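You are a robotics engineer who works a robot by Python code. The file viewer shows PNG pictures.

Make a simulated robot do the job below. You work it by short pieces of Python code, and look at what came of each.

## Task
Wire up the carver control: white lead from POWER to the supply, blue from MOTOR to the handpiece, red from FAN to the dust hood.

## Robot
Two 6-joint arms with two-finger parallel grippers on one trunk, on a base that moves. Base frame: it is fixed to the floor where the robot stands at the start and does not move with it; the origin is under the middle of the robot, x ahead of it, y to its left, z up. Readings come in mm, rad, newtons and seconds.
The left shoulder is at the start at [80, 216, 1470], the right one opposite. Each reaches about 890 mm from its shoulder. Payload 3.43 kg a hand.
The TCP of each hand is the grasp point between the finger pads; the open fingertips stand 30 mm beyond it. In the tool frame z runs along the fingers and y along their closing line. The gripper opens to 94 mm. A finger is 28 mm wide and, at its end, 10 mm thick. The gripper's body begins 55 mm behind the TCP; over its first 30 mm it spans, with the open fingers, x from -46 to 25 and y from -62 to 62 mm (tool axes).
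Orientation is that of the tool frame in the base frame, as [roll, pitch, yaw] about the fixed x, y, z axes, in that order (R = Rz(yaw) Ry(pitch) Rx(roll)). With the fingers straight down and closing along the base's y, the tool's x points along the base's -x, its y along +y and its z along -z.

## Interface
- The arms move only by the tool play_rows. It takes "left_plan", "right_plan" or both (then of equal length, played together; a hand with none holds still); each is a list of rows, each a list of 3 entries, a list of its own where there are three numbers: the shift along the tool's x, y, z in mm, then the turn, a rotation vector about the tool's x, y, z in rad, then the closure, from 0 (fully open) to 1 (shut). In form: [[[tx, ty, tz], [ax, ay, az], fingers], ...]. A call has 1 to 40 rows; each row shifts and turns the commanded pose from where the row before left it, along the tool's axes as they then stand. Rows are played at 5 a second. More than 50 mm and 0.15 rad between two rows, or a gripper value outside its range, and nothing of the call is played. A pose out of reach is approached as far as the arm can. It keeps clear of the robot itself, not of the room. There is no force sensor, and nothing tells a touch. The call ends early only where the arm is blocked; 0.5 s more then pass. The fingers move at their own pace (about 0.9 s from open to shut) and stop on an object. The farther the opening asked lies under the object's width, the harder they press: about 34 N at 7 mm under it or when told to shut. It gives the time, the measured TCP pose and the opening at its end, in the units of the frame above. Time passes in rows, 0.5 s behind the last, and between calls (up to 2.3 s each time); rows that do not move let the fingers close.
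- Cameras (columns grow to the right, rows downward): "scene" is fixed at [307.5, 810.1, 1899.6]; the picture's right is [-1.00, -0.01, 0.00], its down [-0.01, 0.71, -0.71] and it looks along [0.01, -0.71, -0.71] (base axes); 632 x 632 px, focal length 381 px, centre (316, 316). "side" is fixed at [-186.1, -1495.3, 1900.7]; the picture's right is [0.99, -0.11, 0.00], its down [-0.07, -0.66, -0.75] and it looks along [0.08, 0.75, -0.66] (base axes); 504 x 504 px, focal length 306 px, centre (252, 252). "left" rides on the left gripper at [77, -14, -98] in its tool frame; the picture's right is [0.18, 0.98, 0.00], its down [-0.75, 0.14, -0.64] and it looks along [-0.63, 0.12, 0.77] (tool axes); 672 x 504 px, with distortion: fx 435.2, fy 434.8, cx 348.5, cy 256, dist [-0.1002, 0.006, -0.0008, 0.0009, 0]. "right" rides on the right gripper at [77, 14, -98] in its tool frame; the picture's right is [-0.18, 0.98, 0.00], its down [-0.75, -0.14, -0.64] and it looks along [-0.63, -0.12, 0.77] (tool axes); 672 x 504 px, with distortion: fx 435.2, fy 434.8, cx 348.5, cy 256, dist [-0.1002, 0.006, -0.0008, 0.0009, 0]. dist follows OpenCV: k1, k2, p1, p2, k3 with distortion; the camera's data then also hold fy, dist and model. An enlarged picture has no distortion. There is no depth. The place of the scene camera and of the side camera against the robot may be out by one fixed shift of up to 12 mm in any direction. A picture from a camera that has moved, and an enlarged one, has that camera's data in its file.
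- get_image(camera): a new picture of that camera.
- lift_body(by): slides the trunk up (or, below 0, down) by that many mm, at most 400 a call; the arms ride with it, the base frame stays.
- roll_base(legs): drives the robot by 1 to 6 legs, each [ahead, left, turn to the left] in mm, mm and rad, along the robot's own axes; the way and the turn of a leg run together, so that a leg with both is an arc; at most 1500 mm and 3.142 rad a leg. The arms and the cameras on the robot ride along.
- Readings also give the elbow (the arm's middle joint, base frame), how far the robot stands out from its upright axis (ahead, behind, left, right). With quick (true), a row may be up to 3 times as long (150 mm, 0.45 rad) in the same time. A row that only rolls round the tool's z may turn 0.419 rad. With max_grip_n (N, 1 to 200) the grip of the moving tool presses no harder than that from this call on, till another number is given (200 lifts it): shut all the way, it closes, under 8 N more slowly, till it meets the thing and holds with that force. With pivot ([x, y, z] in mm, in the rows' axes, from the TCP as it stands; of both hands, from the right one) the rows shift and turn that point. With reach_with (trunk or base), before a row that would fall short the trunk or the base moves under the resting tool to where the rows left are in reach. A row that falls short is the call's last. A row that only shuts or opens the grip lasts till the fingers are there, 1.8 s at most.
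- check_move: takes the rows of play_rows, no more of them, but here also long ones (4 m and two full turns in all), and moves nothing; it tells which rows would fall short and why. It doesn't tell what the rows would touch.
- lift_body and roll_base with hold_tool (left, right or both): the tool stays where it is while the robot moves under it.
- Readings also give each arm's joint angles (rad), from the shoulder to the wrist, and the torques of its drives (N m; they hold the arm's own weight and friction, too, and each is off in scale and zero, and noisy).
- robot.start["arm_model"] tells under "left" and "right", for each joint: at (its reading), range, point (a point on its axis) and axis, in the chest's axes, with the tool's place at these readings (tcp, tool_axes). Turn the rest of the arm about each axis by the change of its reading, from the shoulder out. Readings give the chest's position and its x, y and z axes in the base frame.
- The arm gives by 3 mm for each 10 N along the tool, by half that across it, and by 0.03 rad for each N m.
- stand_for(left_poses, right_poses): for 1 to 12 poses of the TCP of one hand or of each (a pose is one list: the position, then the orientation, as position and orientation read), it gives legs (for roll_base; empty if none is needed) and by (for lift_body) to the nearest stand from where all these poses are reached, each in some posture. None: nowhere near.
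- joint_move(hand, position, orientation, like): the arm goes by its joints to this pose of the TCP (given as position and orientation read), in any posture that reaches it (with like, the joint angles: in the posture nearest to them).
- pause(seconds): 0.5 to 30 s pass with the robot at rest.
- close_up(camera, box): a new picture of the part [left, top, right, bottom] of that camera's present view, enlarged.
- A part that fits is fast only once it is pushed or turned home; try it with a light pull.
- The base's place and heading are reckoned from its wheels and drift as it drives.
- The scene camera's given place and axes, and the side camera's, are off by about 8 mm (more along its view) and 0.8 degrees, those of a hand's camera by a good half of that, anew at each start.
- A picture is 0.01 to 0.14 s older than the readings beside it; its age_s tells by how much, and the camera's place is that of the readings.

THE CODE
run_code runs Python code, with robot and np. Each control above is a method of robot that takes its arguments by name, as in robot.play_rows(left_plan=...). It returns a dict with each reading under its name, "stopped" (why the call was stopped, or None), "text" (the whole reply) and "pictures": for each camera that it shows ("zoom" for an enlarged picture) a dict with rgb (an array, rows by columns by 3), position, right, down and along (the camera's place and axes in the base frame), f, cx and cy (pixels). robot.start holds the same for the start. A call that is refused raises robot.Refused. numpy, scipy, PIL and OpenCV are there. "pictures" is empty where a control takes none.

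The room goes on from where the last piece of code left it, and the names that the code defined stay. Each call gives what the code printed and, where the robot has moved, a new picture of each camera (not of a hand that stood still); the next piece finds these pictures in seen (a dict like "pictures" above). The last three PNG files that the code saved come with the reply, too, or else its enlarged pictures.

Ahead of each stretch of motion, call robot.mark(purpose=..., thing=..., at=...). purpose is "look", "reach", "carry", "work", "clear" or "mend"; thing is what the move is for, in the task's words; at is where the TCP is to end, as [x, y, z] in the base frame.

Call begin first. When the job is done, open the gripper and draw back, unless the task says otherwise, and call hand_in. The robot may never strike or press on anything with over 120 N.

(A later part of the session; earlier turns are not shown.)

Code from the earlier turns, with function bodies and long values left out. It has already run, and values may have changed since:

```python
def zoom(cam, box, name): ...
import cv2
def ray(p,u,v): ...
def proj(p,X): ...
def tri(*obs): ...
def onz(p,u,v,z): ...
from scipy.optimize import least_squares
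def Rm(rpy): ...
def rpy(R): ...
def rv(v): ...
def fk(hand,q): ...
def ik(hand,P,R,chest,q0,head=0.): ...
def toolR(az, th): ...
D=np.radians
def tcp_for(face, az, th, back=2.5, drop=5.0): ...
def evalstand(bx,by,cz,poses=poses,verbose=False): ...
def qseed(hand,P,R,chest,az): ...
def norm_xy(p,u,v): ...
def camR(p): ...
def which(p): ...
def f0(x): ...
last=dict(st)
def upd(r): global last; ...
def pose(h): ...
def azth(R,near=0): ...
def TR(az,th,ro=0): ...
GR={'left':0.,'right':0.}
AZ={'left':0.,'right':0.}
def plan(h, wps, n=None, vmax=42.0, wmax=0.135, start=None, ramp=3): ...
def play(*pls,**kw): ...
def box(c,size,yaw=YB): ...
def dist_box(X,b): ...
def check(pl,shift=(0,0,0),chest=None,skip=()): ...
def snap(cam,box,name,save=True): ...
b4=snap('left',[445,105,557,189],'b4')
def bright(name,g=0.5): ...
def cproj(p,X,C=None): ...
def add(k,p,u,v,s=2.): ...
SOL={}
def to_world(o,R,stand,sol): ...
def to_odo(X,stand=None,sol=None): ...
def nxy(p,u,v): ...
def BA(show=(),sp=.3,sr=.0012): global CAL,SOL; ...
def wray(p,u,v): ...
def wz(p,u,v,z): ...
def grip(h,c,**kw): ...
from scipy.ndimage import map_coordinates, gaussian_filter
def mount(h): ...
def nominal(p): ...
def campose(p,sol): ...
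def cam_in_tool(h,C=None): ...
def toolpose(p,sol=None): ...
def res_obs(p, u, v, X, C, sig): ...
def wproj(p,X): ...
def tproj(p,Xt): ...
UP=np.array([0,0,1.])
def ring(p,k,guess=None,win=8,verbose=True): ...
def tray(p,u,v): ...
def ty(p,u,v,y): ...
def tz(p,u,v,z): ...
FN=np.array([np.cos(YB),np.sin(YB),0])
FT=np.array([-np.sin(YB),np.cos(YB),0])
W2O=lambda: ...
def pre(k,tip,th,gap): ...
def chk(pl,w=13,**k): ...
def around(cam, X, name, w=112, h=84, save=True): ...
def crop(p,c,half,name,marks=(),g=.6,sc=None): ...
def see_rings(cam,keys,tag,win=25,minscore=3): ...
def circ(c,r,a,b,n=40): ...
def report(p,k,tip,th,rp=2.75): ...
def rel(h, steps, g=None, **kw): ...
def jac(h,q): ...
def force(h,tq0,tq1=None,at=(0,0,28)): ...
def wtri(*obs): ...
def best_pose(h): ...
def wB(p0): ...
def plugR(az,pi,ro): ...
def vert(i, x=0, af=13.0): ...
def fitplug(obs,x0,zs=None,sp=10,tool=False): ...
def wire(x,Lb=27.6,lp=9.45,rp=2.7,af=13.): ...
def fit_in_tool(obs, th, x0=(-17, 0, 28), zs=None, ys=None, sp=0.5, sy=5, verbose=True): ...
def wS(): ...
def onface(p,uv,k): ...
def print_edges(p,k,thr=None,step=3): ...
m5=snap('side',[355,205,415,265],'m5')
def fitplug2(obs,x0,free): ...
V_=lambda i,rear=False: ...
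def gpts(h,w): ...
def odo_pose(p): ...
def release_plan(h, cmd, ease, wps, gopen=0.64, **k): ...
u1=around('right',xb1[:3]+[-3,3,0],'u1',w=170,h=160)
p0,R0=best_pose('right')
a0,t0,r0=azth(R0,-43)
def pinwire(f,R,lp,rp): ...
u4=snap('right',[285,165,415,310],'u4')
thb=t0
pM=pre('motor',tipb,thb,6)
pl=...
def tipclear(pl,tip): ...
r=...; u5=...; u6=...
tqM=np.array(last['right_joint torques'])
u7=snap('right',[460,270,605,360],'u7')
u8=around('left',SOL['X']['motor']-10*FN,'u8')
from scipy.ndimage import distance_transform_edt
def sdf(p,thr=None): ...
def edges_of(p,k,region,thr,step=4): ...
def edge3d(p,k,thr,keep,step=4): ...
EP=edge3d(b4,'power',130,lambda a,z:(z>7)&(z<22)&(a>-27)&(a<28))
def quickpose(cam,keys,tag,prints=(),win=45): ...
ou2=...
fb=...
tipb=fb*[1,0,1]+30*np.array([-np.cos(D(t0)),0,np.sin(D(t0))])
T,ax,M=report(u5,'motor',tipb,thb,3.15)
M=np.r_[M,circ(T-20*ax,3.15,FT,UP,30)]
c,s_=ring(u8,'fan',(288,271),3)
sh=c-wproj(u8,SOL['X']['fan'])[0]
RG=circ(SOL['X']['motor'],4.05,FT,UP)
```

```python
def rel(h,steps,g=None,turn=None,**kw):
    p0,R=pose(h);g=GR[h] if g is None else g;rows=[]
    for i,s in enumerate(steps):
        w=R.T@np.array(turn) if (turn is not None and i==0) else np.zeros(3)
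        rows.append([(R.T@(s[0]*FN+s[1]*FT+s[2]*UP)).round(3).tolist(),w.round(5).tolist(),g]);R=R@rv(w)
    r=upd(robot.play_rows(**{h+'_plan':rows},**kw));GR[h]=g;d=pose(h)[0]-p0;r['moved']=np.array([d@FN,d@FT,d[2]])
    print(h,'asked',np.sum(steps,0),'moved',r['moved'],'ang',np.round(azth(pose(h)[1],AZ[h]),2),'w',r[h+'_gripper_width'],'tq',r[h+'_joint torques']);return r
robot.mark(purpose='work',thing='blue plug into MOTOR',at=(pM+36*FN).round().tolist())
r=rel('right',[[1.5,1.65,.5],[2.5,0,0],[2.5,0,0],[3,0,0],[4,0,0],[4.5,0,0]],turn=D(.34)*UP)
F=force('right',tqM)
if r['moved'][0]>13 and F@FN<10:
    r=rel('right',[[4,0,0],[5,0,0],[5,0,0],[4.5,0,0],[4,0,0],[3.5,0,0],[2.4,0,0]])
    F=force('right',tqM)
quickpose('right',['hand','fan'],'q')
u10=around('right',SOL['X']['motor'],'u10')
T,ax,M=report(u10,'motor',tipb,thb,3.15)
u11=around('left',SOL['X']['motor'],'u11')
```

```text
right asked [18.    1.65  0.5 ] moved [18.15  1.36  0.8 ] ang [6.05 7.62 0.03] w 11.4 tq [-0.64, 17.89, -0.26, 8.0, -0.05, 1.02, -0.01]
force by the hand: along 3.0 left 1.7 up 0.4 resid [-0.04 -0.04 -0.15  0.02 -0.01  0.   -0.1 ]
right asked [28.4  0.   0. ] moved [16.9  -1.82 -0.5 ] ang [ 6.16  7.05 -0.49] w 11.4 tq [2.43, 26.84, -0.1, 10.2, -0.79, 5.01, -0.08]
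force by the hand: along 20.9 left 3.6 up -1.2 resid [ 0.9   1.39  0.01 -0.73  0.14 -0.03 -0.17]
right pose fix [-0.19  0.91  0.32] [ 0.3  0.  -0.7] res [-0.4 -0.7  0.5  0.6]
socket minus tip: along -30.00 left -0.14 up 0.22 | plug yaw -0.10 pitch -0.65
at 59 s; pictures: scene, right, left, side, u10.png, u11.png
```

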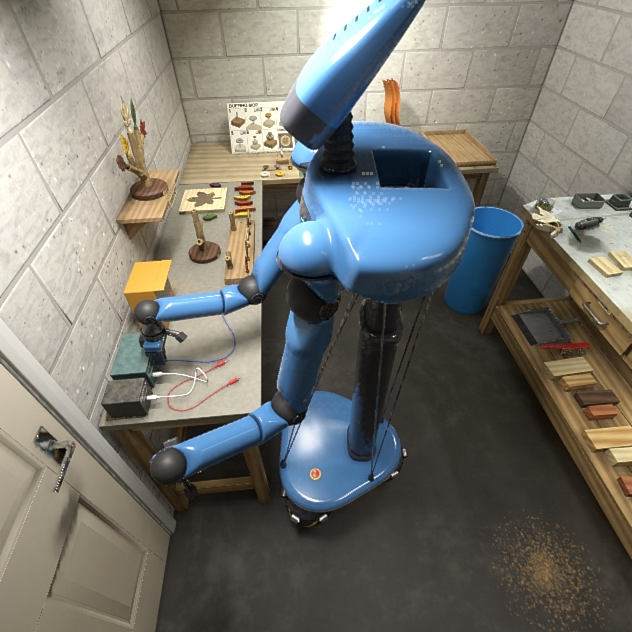

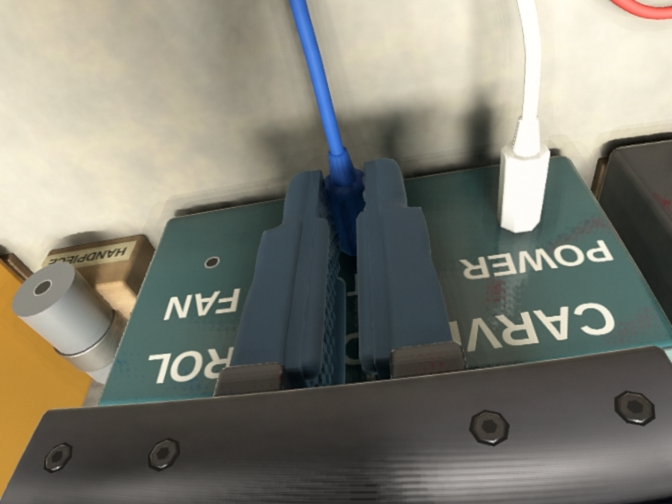

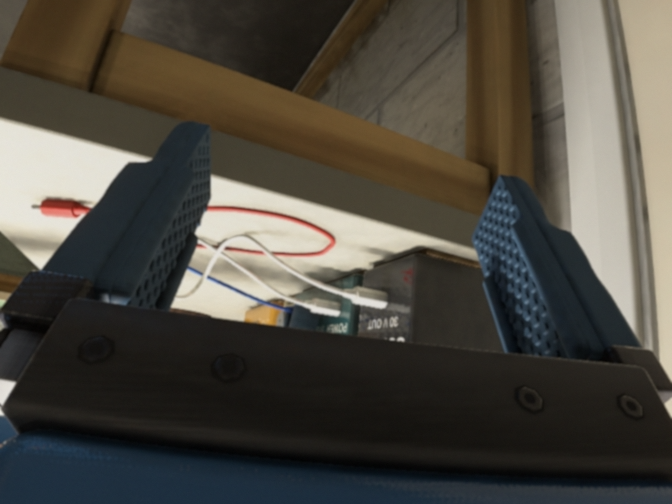

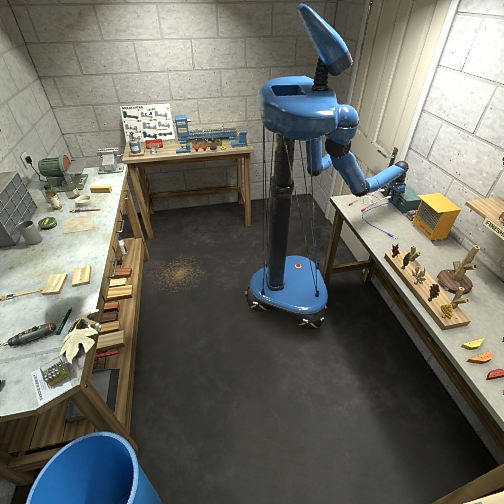

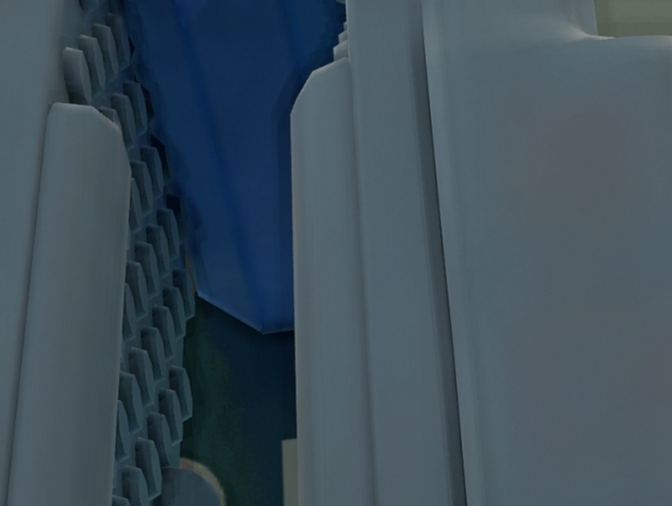

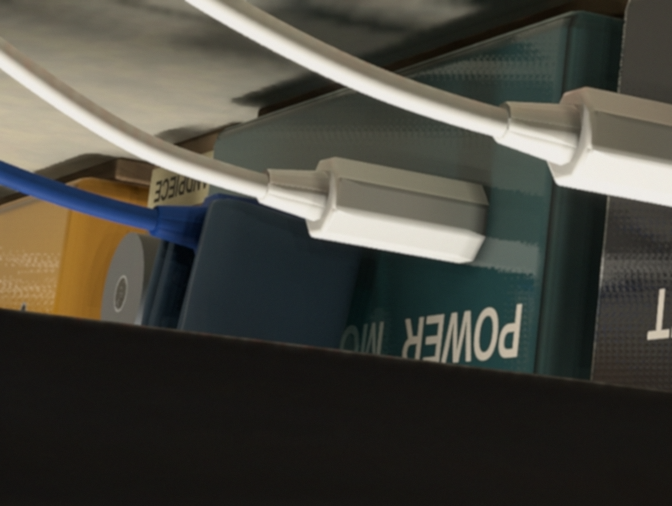

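```python
print(tz(u10,263,333,23.5))
robot.mark(purpose='work',thing='light pull on the blue plug in MOTOR',at=(pM+35.5*FN).round().tolist())
r=rel('right',[[-2.5,0,0],[-3.5,0,0],[-3.5,0,0],[-2.3,0,0],[-1.2,0,0]])
force('right',tqM)
quickpose('right',['hand','fan'],'q')
u10=around('right',SOL['X']['motor'],'u10',save=False)
T,ax,M=report(u10,'motor',tipb,thb,3.15)
m7=snap('side',[350,195,410,255],'m7')
m8=snap('scene',[180,295,260,375],'m8')
```

```text
[-17.29  -2.82  23.5 ]
right asked [-13.   0.   0.] moved [ 1.31  1.87 -0.3 ] ang [ 6.07  8.08 -0.26] w 11.4 tq [-2.6, 16.55, -0.16, 7.26, 0.62, -0.16, 0.04]
force by the hand: along -3.0 left 2.8 up 1.8 resid [-0.26  0.37 -0.05 -0.23 -0.04 -0.01 -0.05]
right pose fix [-0.64 -0.57  0.21] [-0.2  0.  -0.3] res [-0.2  0.   0.1 -0. ]
socket minus tip: along -29.82 left -0.26 up -0.30 | plug yaw -0.12 pitch 0.37
at 60 s; pictures: scene, left, side, m7.png, m8.png
```

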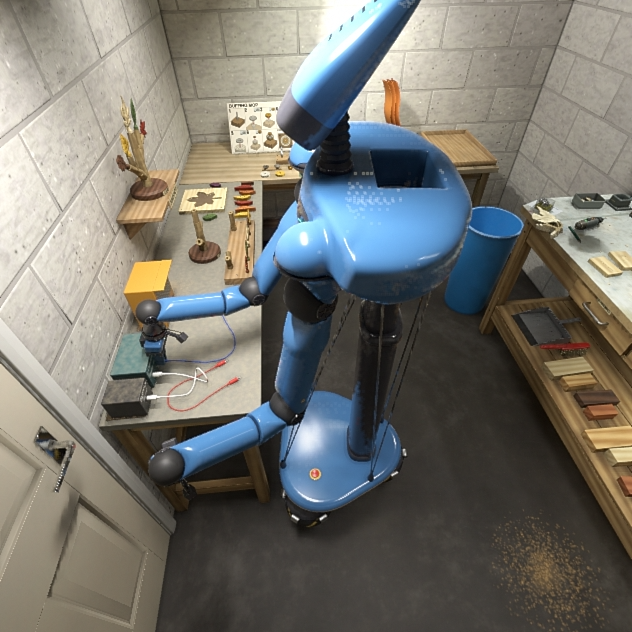

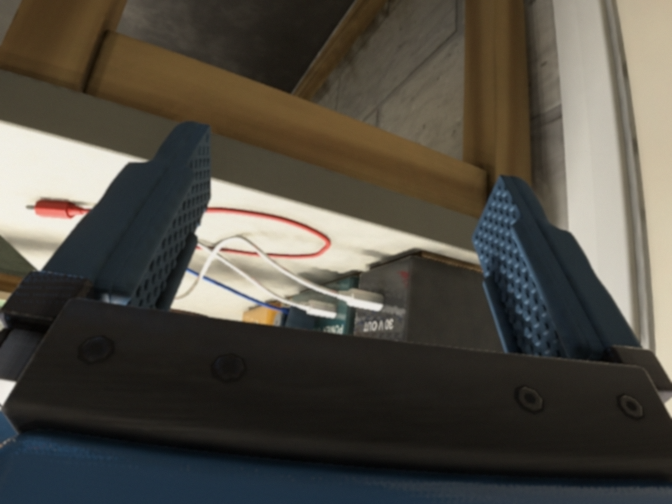

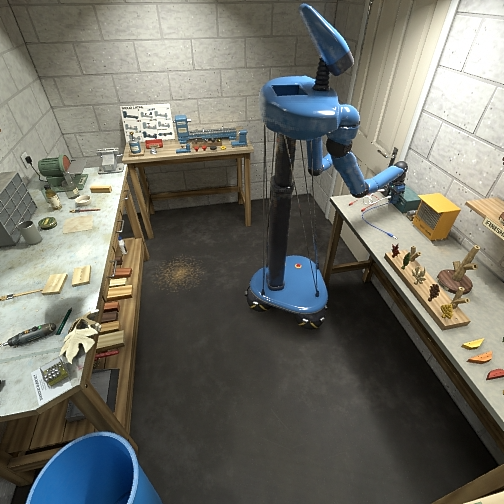

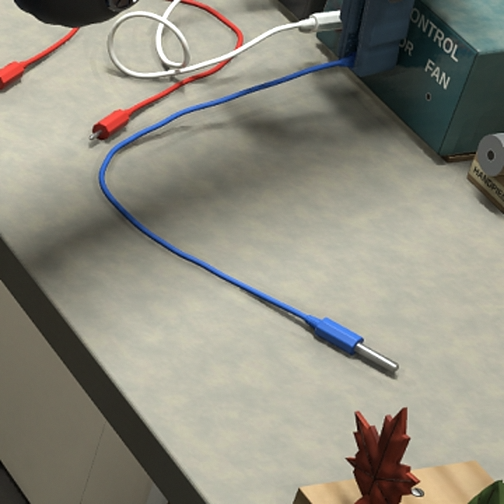

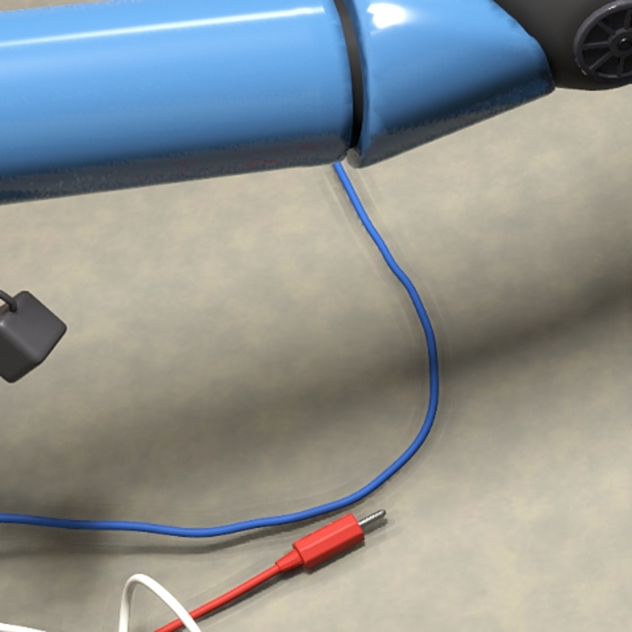

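```python
m9=snap('side',[378,226,406,254],'m9')
crop(m9,(252,252),180,'o1',g=1)
for k,uv in (('blue1tip',(403,211)),('blue2tip',(360,277)),('blue1rear',(303,177)),('blue2rear',(258,240))): print(k,wz(m5,*uv,856.2)-to_odo(SOL['X'][k]))
bt=wz(m7,397,369,856.2);br=wz(m7,307,320,856.2);print(bt,br,np.linalg.norm(bt-br))
db=(bt-br)/np.linalg.norm(bt-br);azb=np.degrees(np.arctan2(db[1],db[0]));fb2=(bt+br)/2+db*(33.7-30);print(azb,fb2)
th2=20
pb2,_=tcp_for(fb2,D(azb),D(th2),back=2.8,drop=4.7);print(pb2)
pc,Rc=odo_pose(u5);pc=pc+33.4*FN+1.65*FT+.5*UP;Rc=rv(D(.34)*UP)@Rc
pl=release_plan('right',(pc,Rc),2,[list(pc+[-3,0,24])+[6,thb,.64],[800,-20,955,-5,13,.64],[730,-150,945,-40,19,.64],list(pb2+[-4,6,26])+[azb,th2,.64],list(pb2)+[azb,th2,.64]],vmax=36);chk(pl)
```

```text
o1 origin 72 72 scale 2
blue1tip [ 0.14  2.68 -0.26]
blue2tip [ 0.3   2.22 -0.36]
blue1rear [-0.71  0.34 -0.48]
blue2rear [-0.26  1.27 -0.6 ]
[ 733.22 -274.    855.96] [ 697.37 -218.2   855.96] 66.32443685311726
-57.28379804060237 [ 717.3  -249.22  855.96]
[ 703.13 -227.16  884.24]
right 17 rows; joint margin [0.12 8.  ] ik err 0.0 q end [-0.1  -0.04  0.    1.95 -0.31 -1.73  1.02] {'ctl': (2.1, 0), 'table': (1.3, 13)}
at 60 s; pictures: m9.png, o1.png
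```

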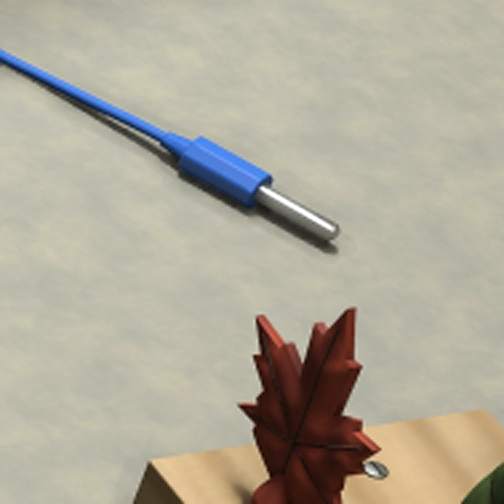

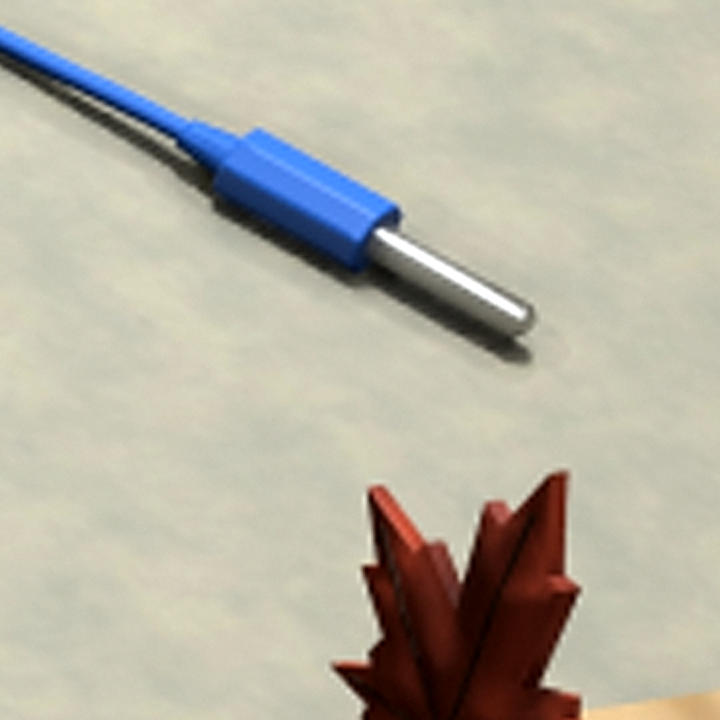

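```python
fb2=np.array([717.4,-250.7,856.1]);azb=-58.
pb2,_=tcp_for(fb2,D(azb),D(th2),back=2.8,drop=4.6)
pl=release_plan('right',(pc,Rc),2,[list(pc+[-3,0,24])+[6,thb,.64],[800,-20,955,-5,13,.64],[730,-150,945,-40,19,.64],list(pb2+[-4,6,26])+[azb,th2,.64],list(pb2)+[azb,th2,.64]],vmax=36)
robot.mark(purpose='reach',thing='blue lead, second plug',at=pb2.round().tolist())
r=play(pl)
v1=around('right',fb2+W2O()+[-3,5,0],'v1',w=170,h=160)
v2=around('scene',SOL['X']['motor']-15*FN,'v2',w=45)
```

```text
right t 64.3 at [ 704.7 -225.4  882.5] [-57.86  20.4   -0.03] err [ 1.19  3.07 -1.98] w 33.5 q [-0.096, -0.031, 0.0, 1.939, -0.321, -1.733, 1.026] chest [250.0, 16.7, 1369.5]
at 64 s; pictures: scene, right, side, v1.png, v2.png
```

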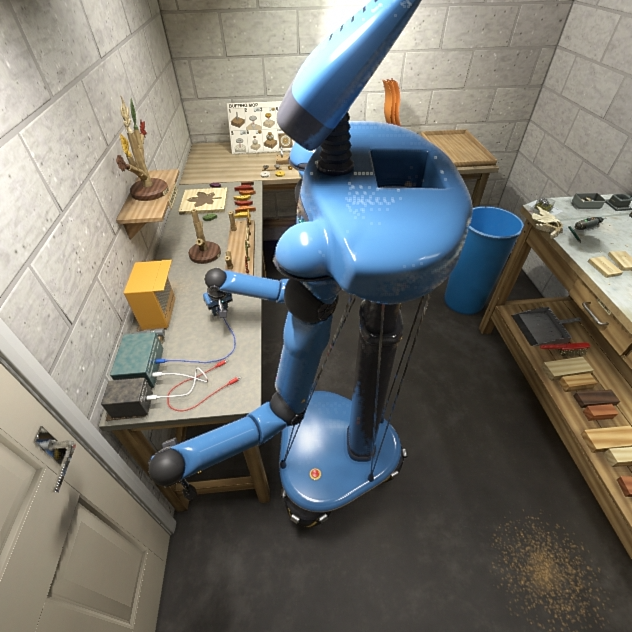

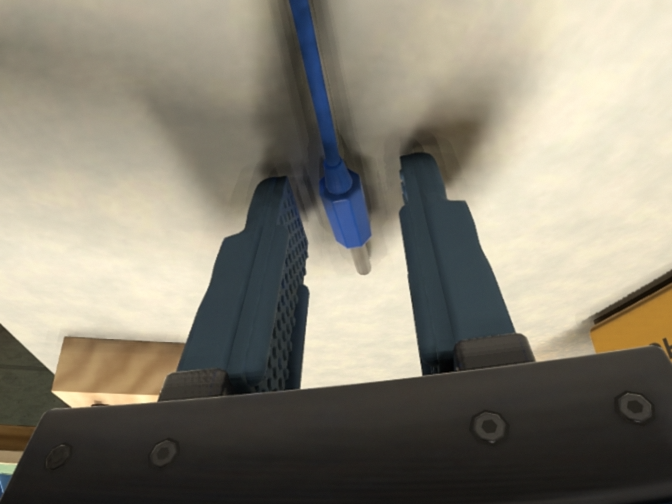

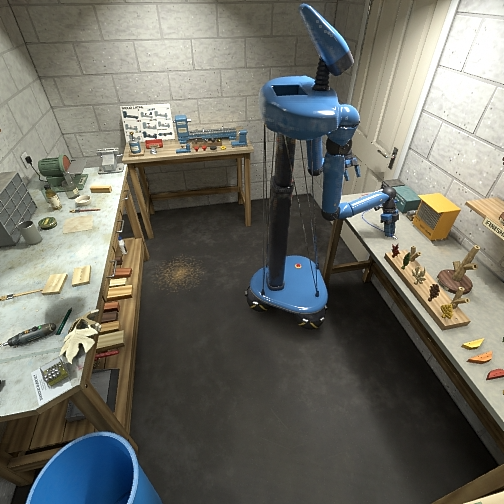

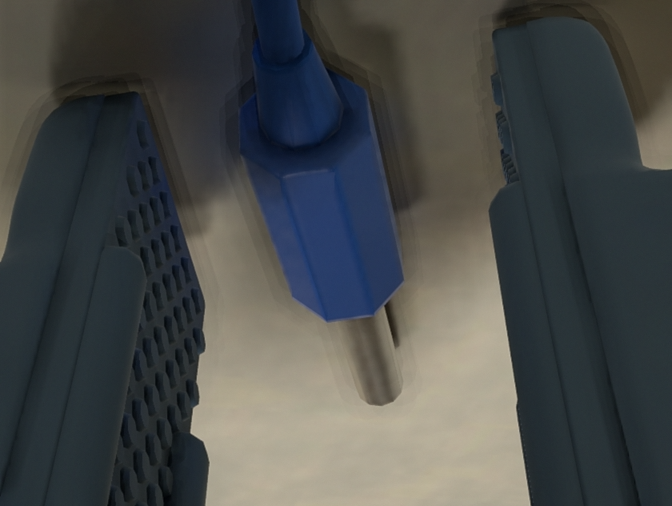

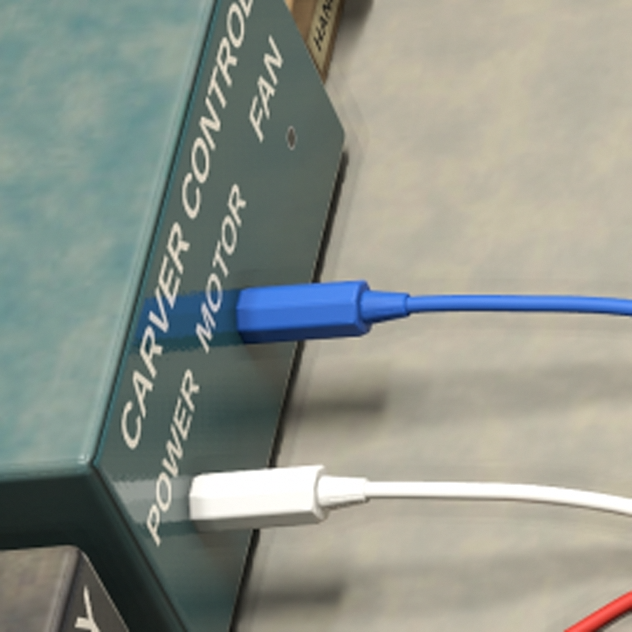

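```python
p0,R0=best_pose('right');a0,t0,r0=azth(R0,-58);print(p0,a0,t0,r0,last['right_joint torques'])
print('camera-only reading',v1['position']-camR(v1)@mount('right')[1].T@mount('right')[0])
af=12.6;Lb=26.8
ov=[(v1,292,294,vert(-2,0,af),1.5),(v1,327,322,vert(-1,0,af),1.5),(v1,374,315,vert(1,0,af),1.5),(v1,404,279,vert(2,0,af),1.5),(v1,240,152,vert(-2,-Lb,af),3),(v1,282,178,vert(-1,-Lb,af),3),(v1,337,170,vert(1,-Lb,af),3),(v1,375,132,vert(2,-Lb,af),3)]
fit_in_tool(ov,t0)
fb,Rb=fit_in_tool(ov,t0,zs=(856.1-p0[2],.5))
print('face ahead of finger corner',(fb-[-14,0,30])@Rb[:,0],'corner above table',(p0+R0@[14,0,30])[2]-849.7)
```

```text
[ 704.87 -225.45  883.06] -57.85131041161482 20.415023367328224 -0.054555859651540174 [0.05, 8.12, -0.03, 6.95, -0.41, 0.34, -0.02]
camera-only reading [ 705.04 -225.5   883.61]
face in tool [-13.76  -1.61  32.58] yaw,pitch,roll [-1.21 -0.57  0.13] sd [0.89 0.19 1.18 0.35 0.4  0.92] up -25.74 res [ 0.2  1.5 -0.1 -1.2 -0.1 -0.8  0.1  1.3  0.5 -0.3 -0.1 -0.4 -0.  -0.4 -0.6 -0.2 -0.2 -1.1  0. ]
face in tool [-14.74  -1.78  33.89] yaw,pitch,roll [-1.15 -0.33  0.12] sd [0.49 0.14 0.63 0.35 0.36 0.94] up -26.62 res [ 0.6  1.4  0.1 -1.5 -0.3 -1.  -0.3  1.3  0.9 -0.1  0.  -0.3 -0.1 -0.3 -0.8  0.1  0.7 -0.2 -0.7  0. ]
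face ahead of finger corner 2.1046562214187583 corner above table 0.356356033781708
at 64 s; pictures: none, as the robot has not moved
```

```python
fd=np.array([np.cos(D(a0)),np.sin(D(a0)),0]);sh=-1.0*fd+.6*UP
r=upd(robot.play_rows(right_plan=[[(R0.T@sh).round(3).tolist(),[0,0,0],.72],[[0,0,0],[0,0,0],1.]]));GR['right']=1.
print(r['right_gripper_width'],r['right_position'],r['clock'])
v3=snap('right',[285,150,415,295],'v3')
th2=t0;p0=p0+sh
tip2=np.array([-14.4,0,33.45])-R0.T@sh*[1,0,1]+30*np.array([-np.cos(D(th2)),0,np.sin(D(th2))])
pH=pre('hand',tip2,th2,6);print(tip2,pH)
pl=plan('right',[list(p0+[2,2,22])+[-56,th2,1],[755,-165,930,-18,th2,1],list(pH-22*FN+[0,-4,3])+[6.15,th2,1],list(pH)+[6.15,th2,1]],start=(p0,R0),vmax=26);chk(pl);tipclear(pl,tip2)
```

```text
11.6 [703.4, -225.2, 884.4] 65.0
[-43.24   0.    44.83] [814.8  -97.85 917.18]
right 14 rows; joint margin [0.21 2.  ] ik err 0.0 q end [-0.22  0.22  0.    1.73 -0.04 -1.6   0.11] {'hood': (44.9, 13), 'roof': (25.4, 13), 'ctl': (48.4, 13), 'hp': (35.5, 13), 'table': (4.6, 0)}
tip to panel plane, min 6.0
at 65 s; pictures: scene, right, side, v3.png
```

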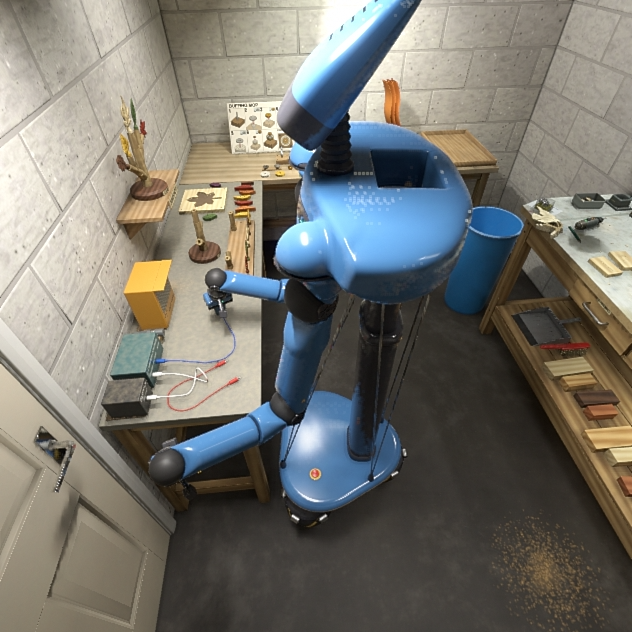

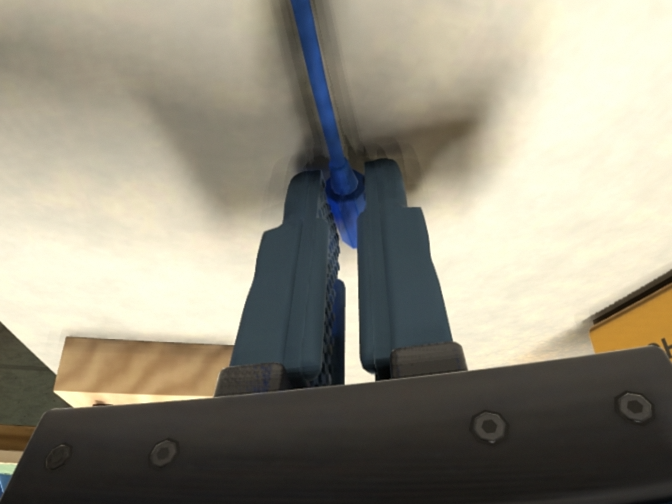

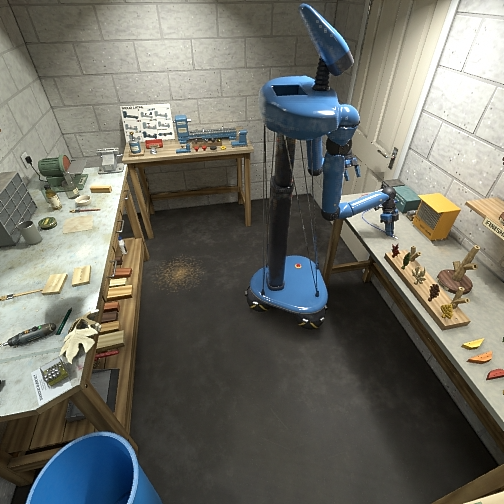

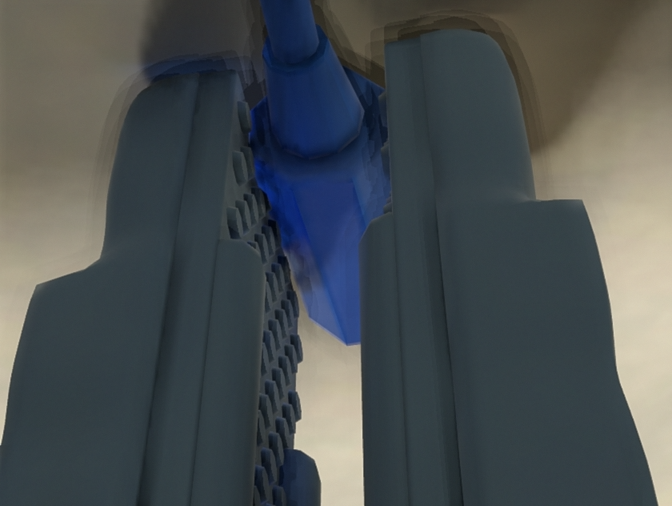

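```python
fb,Rb=fit_in_tool([(v3,310,317,vert(-2,0,af),1.5),(v3,347,345,vert(-1,0,af),1.5),(v3,292,186,vert(-1,-Lb,af),4),(v3,351,178,vert(1,-Lb,af),4)],th2,zs=(-27.1,.3),ys=.1,sy=.7)
tip2=fb*[1,0,1]+30*np.array([-np.cos(D(th2)),0,np.sin(D(th2))]);pH=pre('hand',tip2,th2,6);print(tip2,pH)
check(dict(h='right',rows=[0],poses=[(pH+36*FN,TR(6.15,th2-1),.64)]),shift=W2O())
pl=plan('right',[list(p0+[2,2,22])+[-56,th2,1],[755,-165,930,-18,th2,1],list(pH-22*FN+[0,-4,3])+[6.15,th2,1],list(pH)+[6.15,th2,1]],start=(p0,R0),vmax=26)
robot.mark(purpose='carry',thing='blue lead to the handpiece',at=pH.round().tolist())
r=play(pl)
tqH=np.array(last['right_joint torques'])
v4=around('right',SOL['X']['hand']-15*FN,'v4',w=130,h=130)
v5=around('scene',SOL['X']['hand']-10*FN,'v5',w=45)
v6=around('left',SOL['X']['hand']-10*FN,'v6')
```

```text
face in tool [-16.18   0.14  34.96] yaw,pitch,roll [0.46 0.13 0.95] sd [0.42 0.12 0.43 0.4  0.42 1.45] up -27.12 res [-0.3  0.7 -0.3 -0.8  0.1  0.4  0.2  0.2 -0.1  0.3  0.7  0.3  0.2]
[-44.3    0.    45.43] [813.61 -97.98 917.37]
right 1 rows; joint margin [0.43 0.  ] ik err 0.0 q end [-0.21  0.33  0.    1.59 -0.03 -1.58  0.1 ] {'hood': (18.3, 0), 'roof': (14.2, 0), 'ctl': (17.5, 0), 'hp': (1.6, 0), 'table': (34.4, 0)}
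right t 68.3 at [ 812.1 -100.9  920. ] [ 5.92 20.57  0.57] err [-1.51 -2.92  2.63] w 11.6 q [-0.213, 0.213, 0.0, 1.756, -0.03, -1.613, 0.106] chest [250.0, 16.7, 1369.5]
at 68 s; pictures: scene, right, side, v4.png, v5.png, v6.png
```

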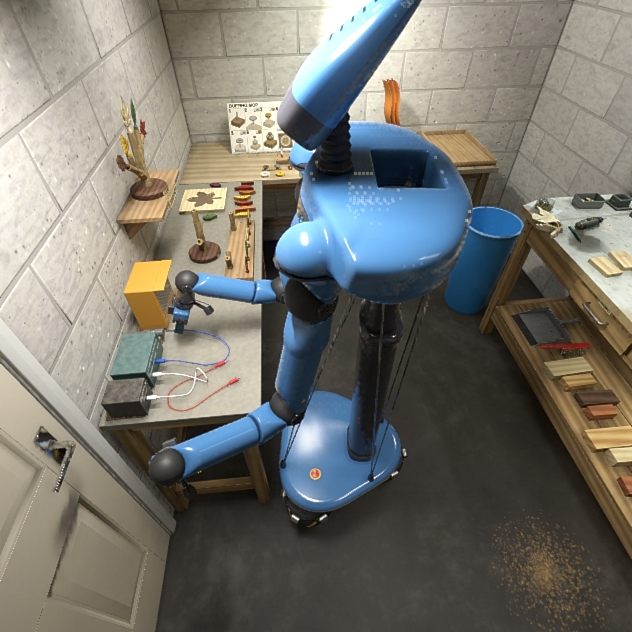

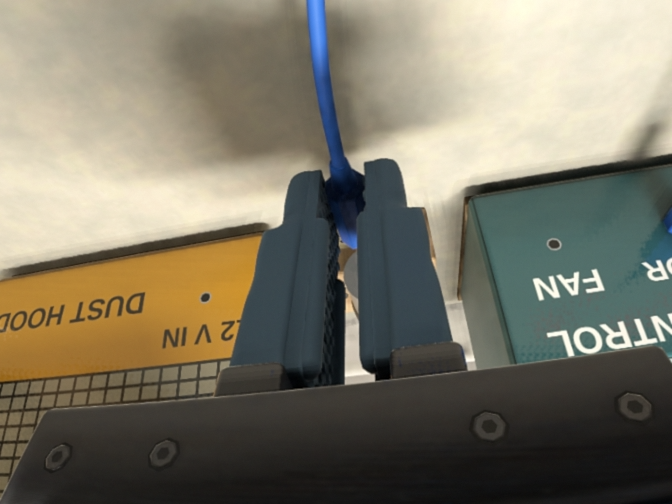

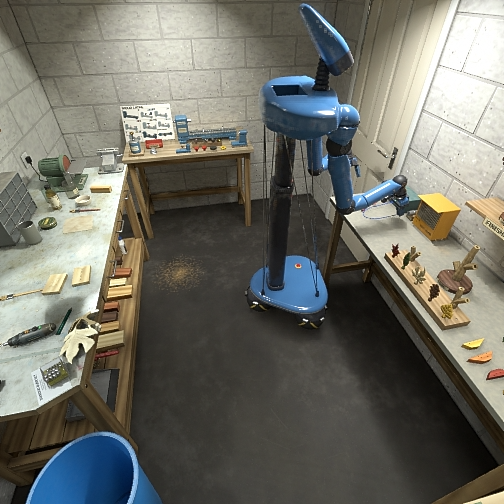

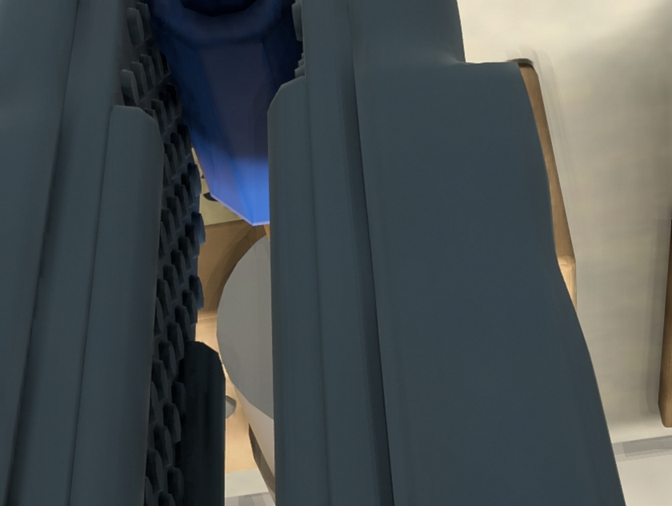

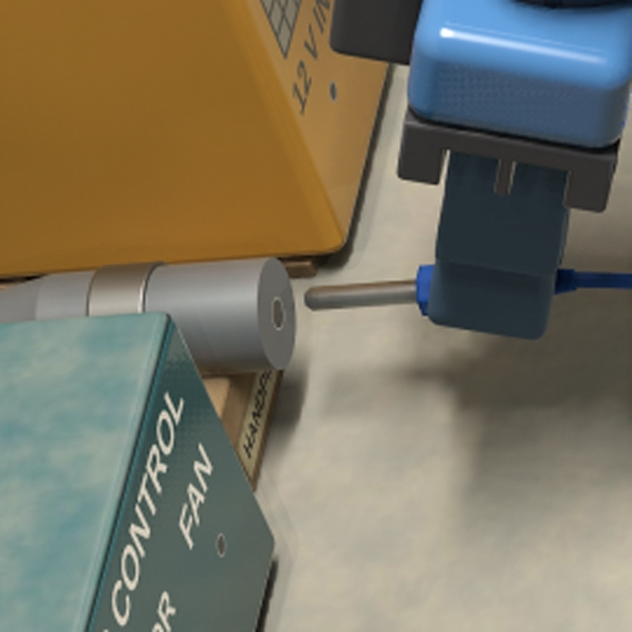

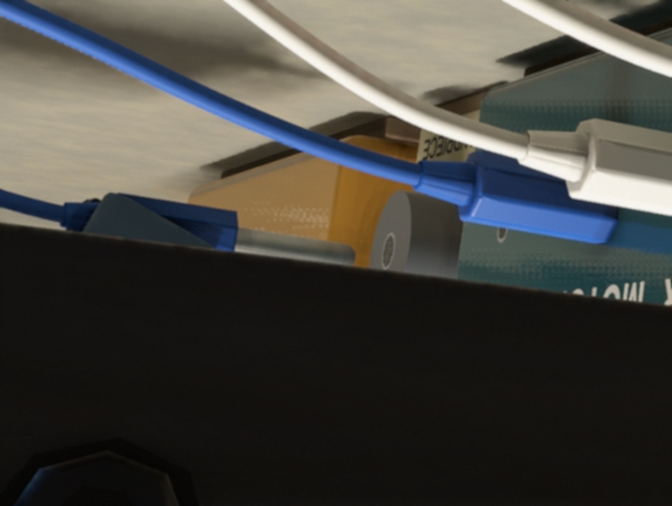

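```python
quickpose('right',['hood','fan'],'q')
T,ax,M=report(v4,'hand',tip2,th2,3.15);M=np.r_[M,circ(T-20*ax,3.15,FT,UP,30)]
print(tz(v3,347,345,28.5),tz(v4,252,224,28.5))
c,s_=ring(v6,'hand',(389,250),3);sh=c-wproj(v6,SOL['X']['hand'])[0]
c,s_=ring(v5,'hand',(278,314),3);sh5=c-wproj(v5,SOL['X']['hand'])[0]
RG=circ(SOL['X']['hand'],4.05,FT,UP)
crop(v6,(320,245),90,'o1',[(wproj(v6,RG)+sh,(255,0,0)),(wproj(v6,M)+sh,(0,255,0))],g=1)
crop(v5,(345,305),90,'o2',[(wproj(v5,RG)+sh5,(255,0,0)),(wproj(v5,M)+sh5,(0,255,0))],g=1)
```

```text
right pose fix [-0.61  0.63 -0.24] [ 0.6  0.1 -0.1] res [-0.1 -0.3  0.2  0.2]
socket minus tip: along 7.76 left 1.86 up -3.11 | plug yaw -0.30 pitch 0.12
[-18.07  -2.47  28.5 ] [-17.95  -2.69  28.5 ]
hand [388.7  251.17   4.08] score 2.3 pred [386.84 253.93]
hand [277.52 313.69   4.12] score 2.3 pred [278.59 313.03]
o1 origin 230 155 scale 4
o2 origin 255 215 scale 4
at 68 s; pictures: o1.png, o2.png
```

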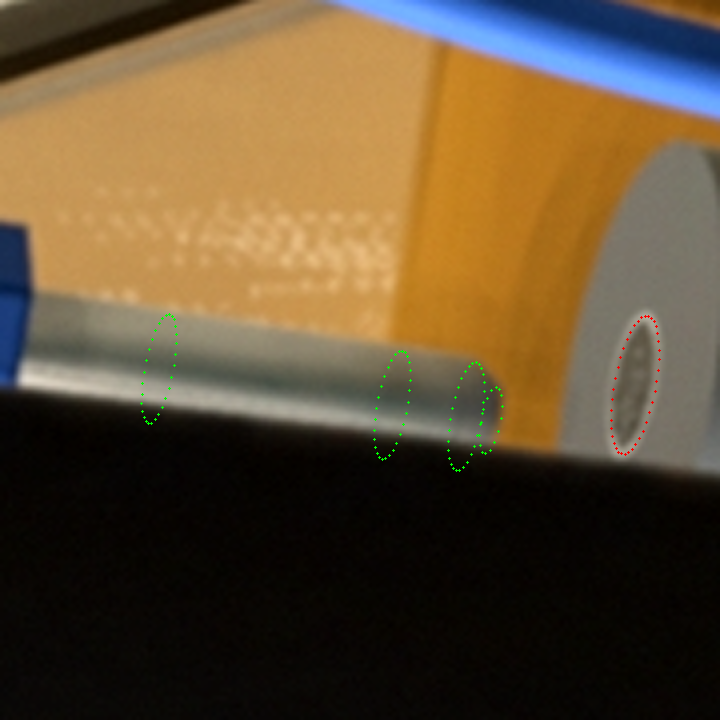

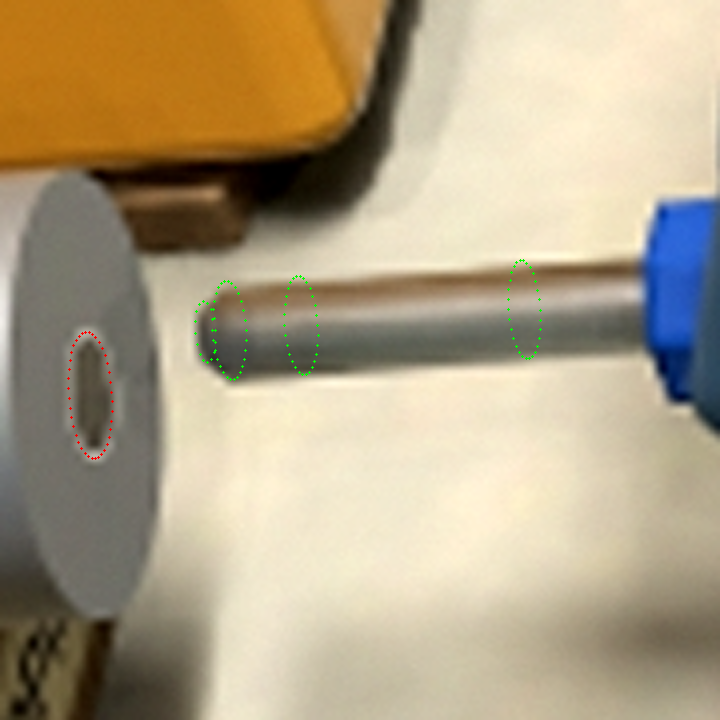

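```python
robot.mark(purpose='work',thing='blue plug into the handpiece',at=(pH+36*FN).round().tolist())
r=rel('right',[[1.5,1.55,-2.75],[2.5,0,0],[2.5,0,0],[2.5,0,0],[3,0,0],[3.5,0,0],[4,0,0]],turn=D(.3)*UP)
F=force('right',tqH,at=(-10,0,32))
if r['moved'][0]>15 and F@FN<10:
    r=rel('right',[[4,0,0],[5,0,0],[5,0,0],[4.5,0,0],[4,0,0],[3.5,0,0],[2.5,0,0]])
    F=force('right',tqH,at=(-10,0,32))
quickpose('right',['hood','fan'],'q')
v7=around('right',SOL['X']['hand'],'v7')
tip2c=tip2+TR(6.15,th2).T@[0,0,-.35]
T,ax,M=report(v7,'hand',tip2c,th2,3.15)
v8=around('scene',SOL['X']['hand']-10*FN,'v8',w=45)
```

```text
right asked [19.5   1.55 -2.75] moved [19.09  2.57 -2.7 ] ang [ 6.29 20.57  0.03] w 11.6 tq [-0.29, 13.01, 0.1, 6.44, 0.16, 0.62, -0.02]
force by the hand: along 2.3 left 1.2 up -3.1 resid [ 0.15  1.29 -0.09 -0.44  0.02 -0.05 -0.05]
right asked [28.5  0.   0. ] moved [19.1  -0.05  0.4 ] ang [ 6.23 19.54  0.03] w 11.6 tq [-0.59, 22.15, 0.0, 8.76, -0.05, 4.62, 0.03]
force by the hand: along 20.6 left 2.2 up -3.4 resid [-0.4   1.91 -0.19 -0.75 -0.06 -0.06  0.01]
right pose fix [-0.11  0.31  0.09] [ 0.1  0.  -0. ] res [-0.  -0.   0.1  0. ]
socket minus tip: along -29.85 left 0.18 up 0.63 | plug yaw 0.08 pitch -0.84
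at 72 s; pictures: scene, right, left, side, v7.png, v8.png
```

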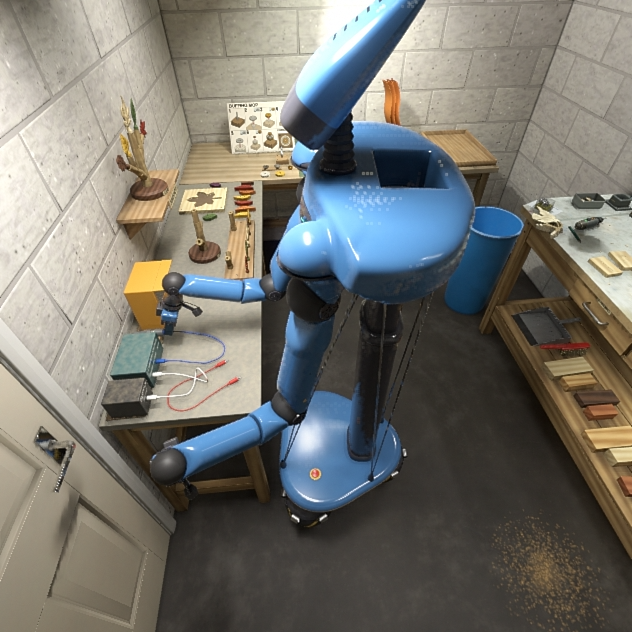

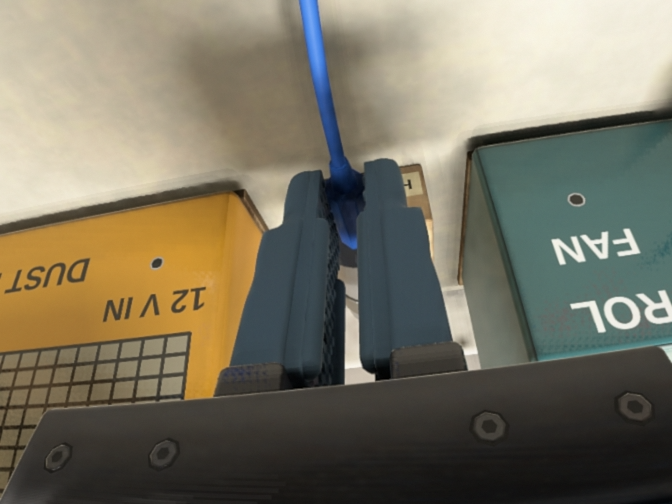

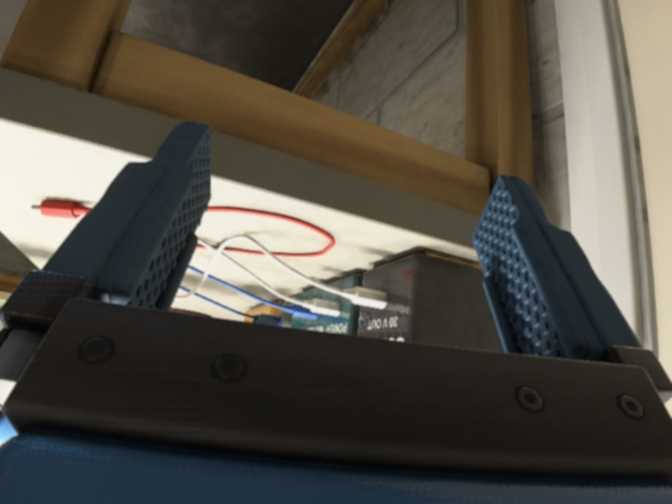

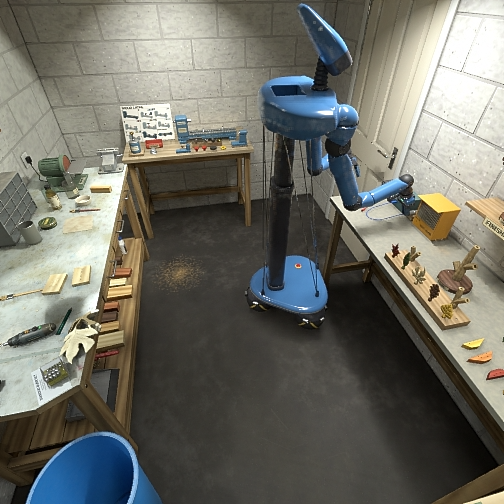

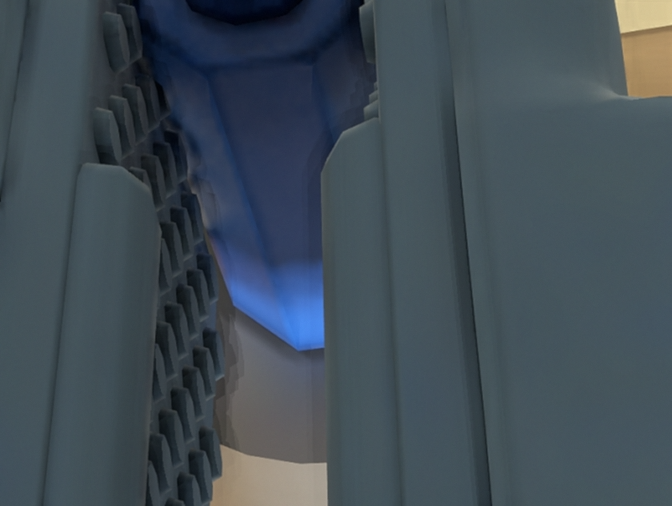

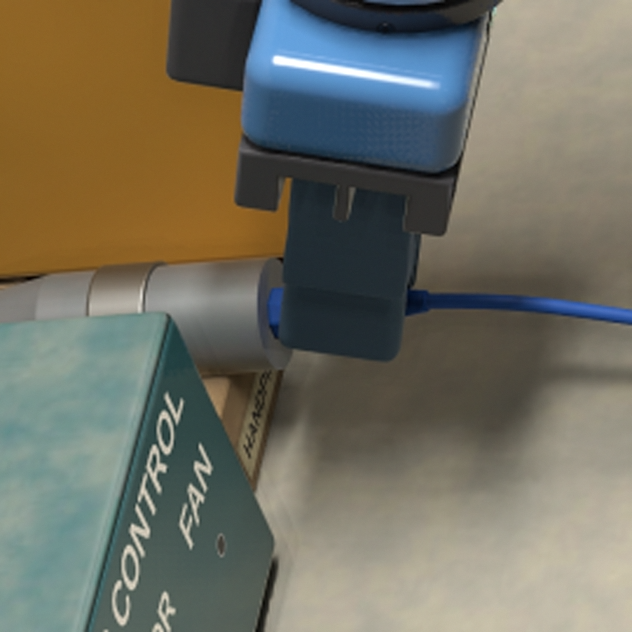

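```python
print(tz(v7,299,350,28.5))
robot.mark(purpose='work',thing='light pull on the blue plug in the handpiece',at=(pH+35.5*FN).round().tolist())
r=rel('right',[[-2.5,0,0],[-3.5,0,0],[-3.3,0,0],[-2.3,0,0],[-1.2,0,0]])
force('right',tqH,at=(-10,0,32))
quickpose('right',['hood','fan'],'q')
v9=around('right',SOL['X']['hand'],'v9',save=False)
T,ax,M=report(v9,'hand',tip2c,th2,3.15)
w1=snap('scene',[155,335,245,425],'w1')
w2=snap('side',[345,180,405,240],'w2')
w3=snap('left',[20,170,350,340],'w3')
```

```text
[-18.21  -2.61  28.5 ]
right asked [-12.8   0.    0. ] moved [ 1.25 -0.54 -1.1 ] ang [ 6.1  20.45 -0.03] w 11.6 tq [-1.78, 12.23, -0.11, 7.06, 0.65, -0.34, -0.02]
force by the hand: along -3.9 left 2.9 up 0.8 resid [-0.05  1.35 -0.3  -0.5  -0.01 -0.05 -0.03]
right pose fix [-1.54  0.29  0.04] [ 0.1  0.1 -0. ] res [-0.2 -0.1  0.2 -0. ]
socket minus tip: along -29.85 left 0.20 up 0.56 | plug yaw -0.04 pitch 0.14
at 73 s; pictures: scene, left, side, w1.png, w2.png, w3.png
```

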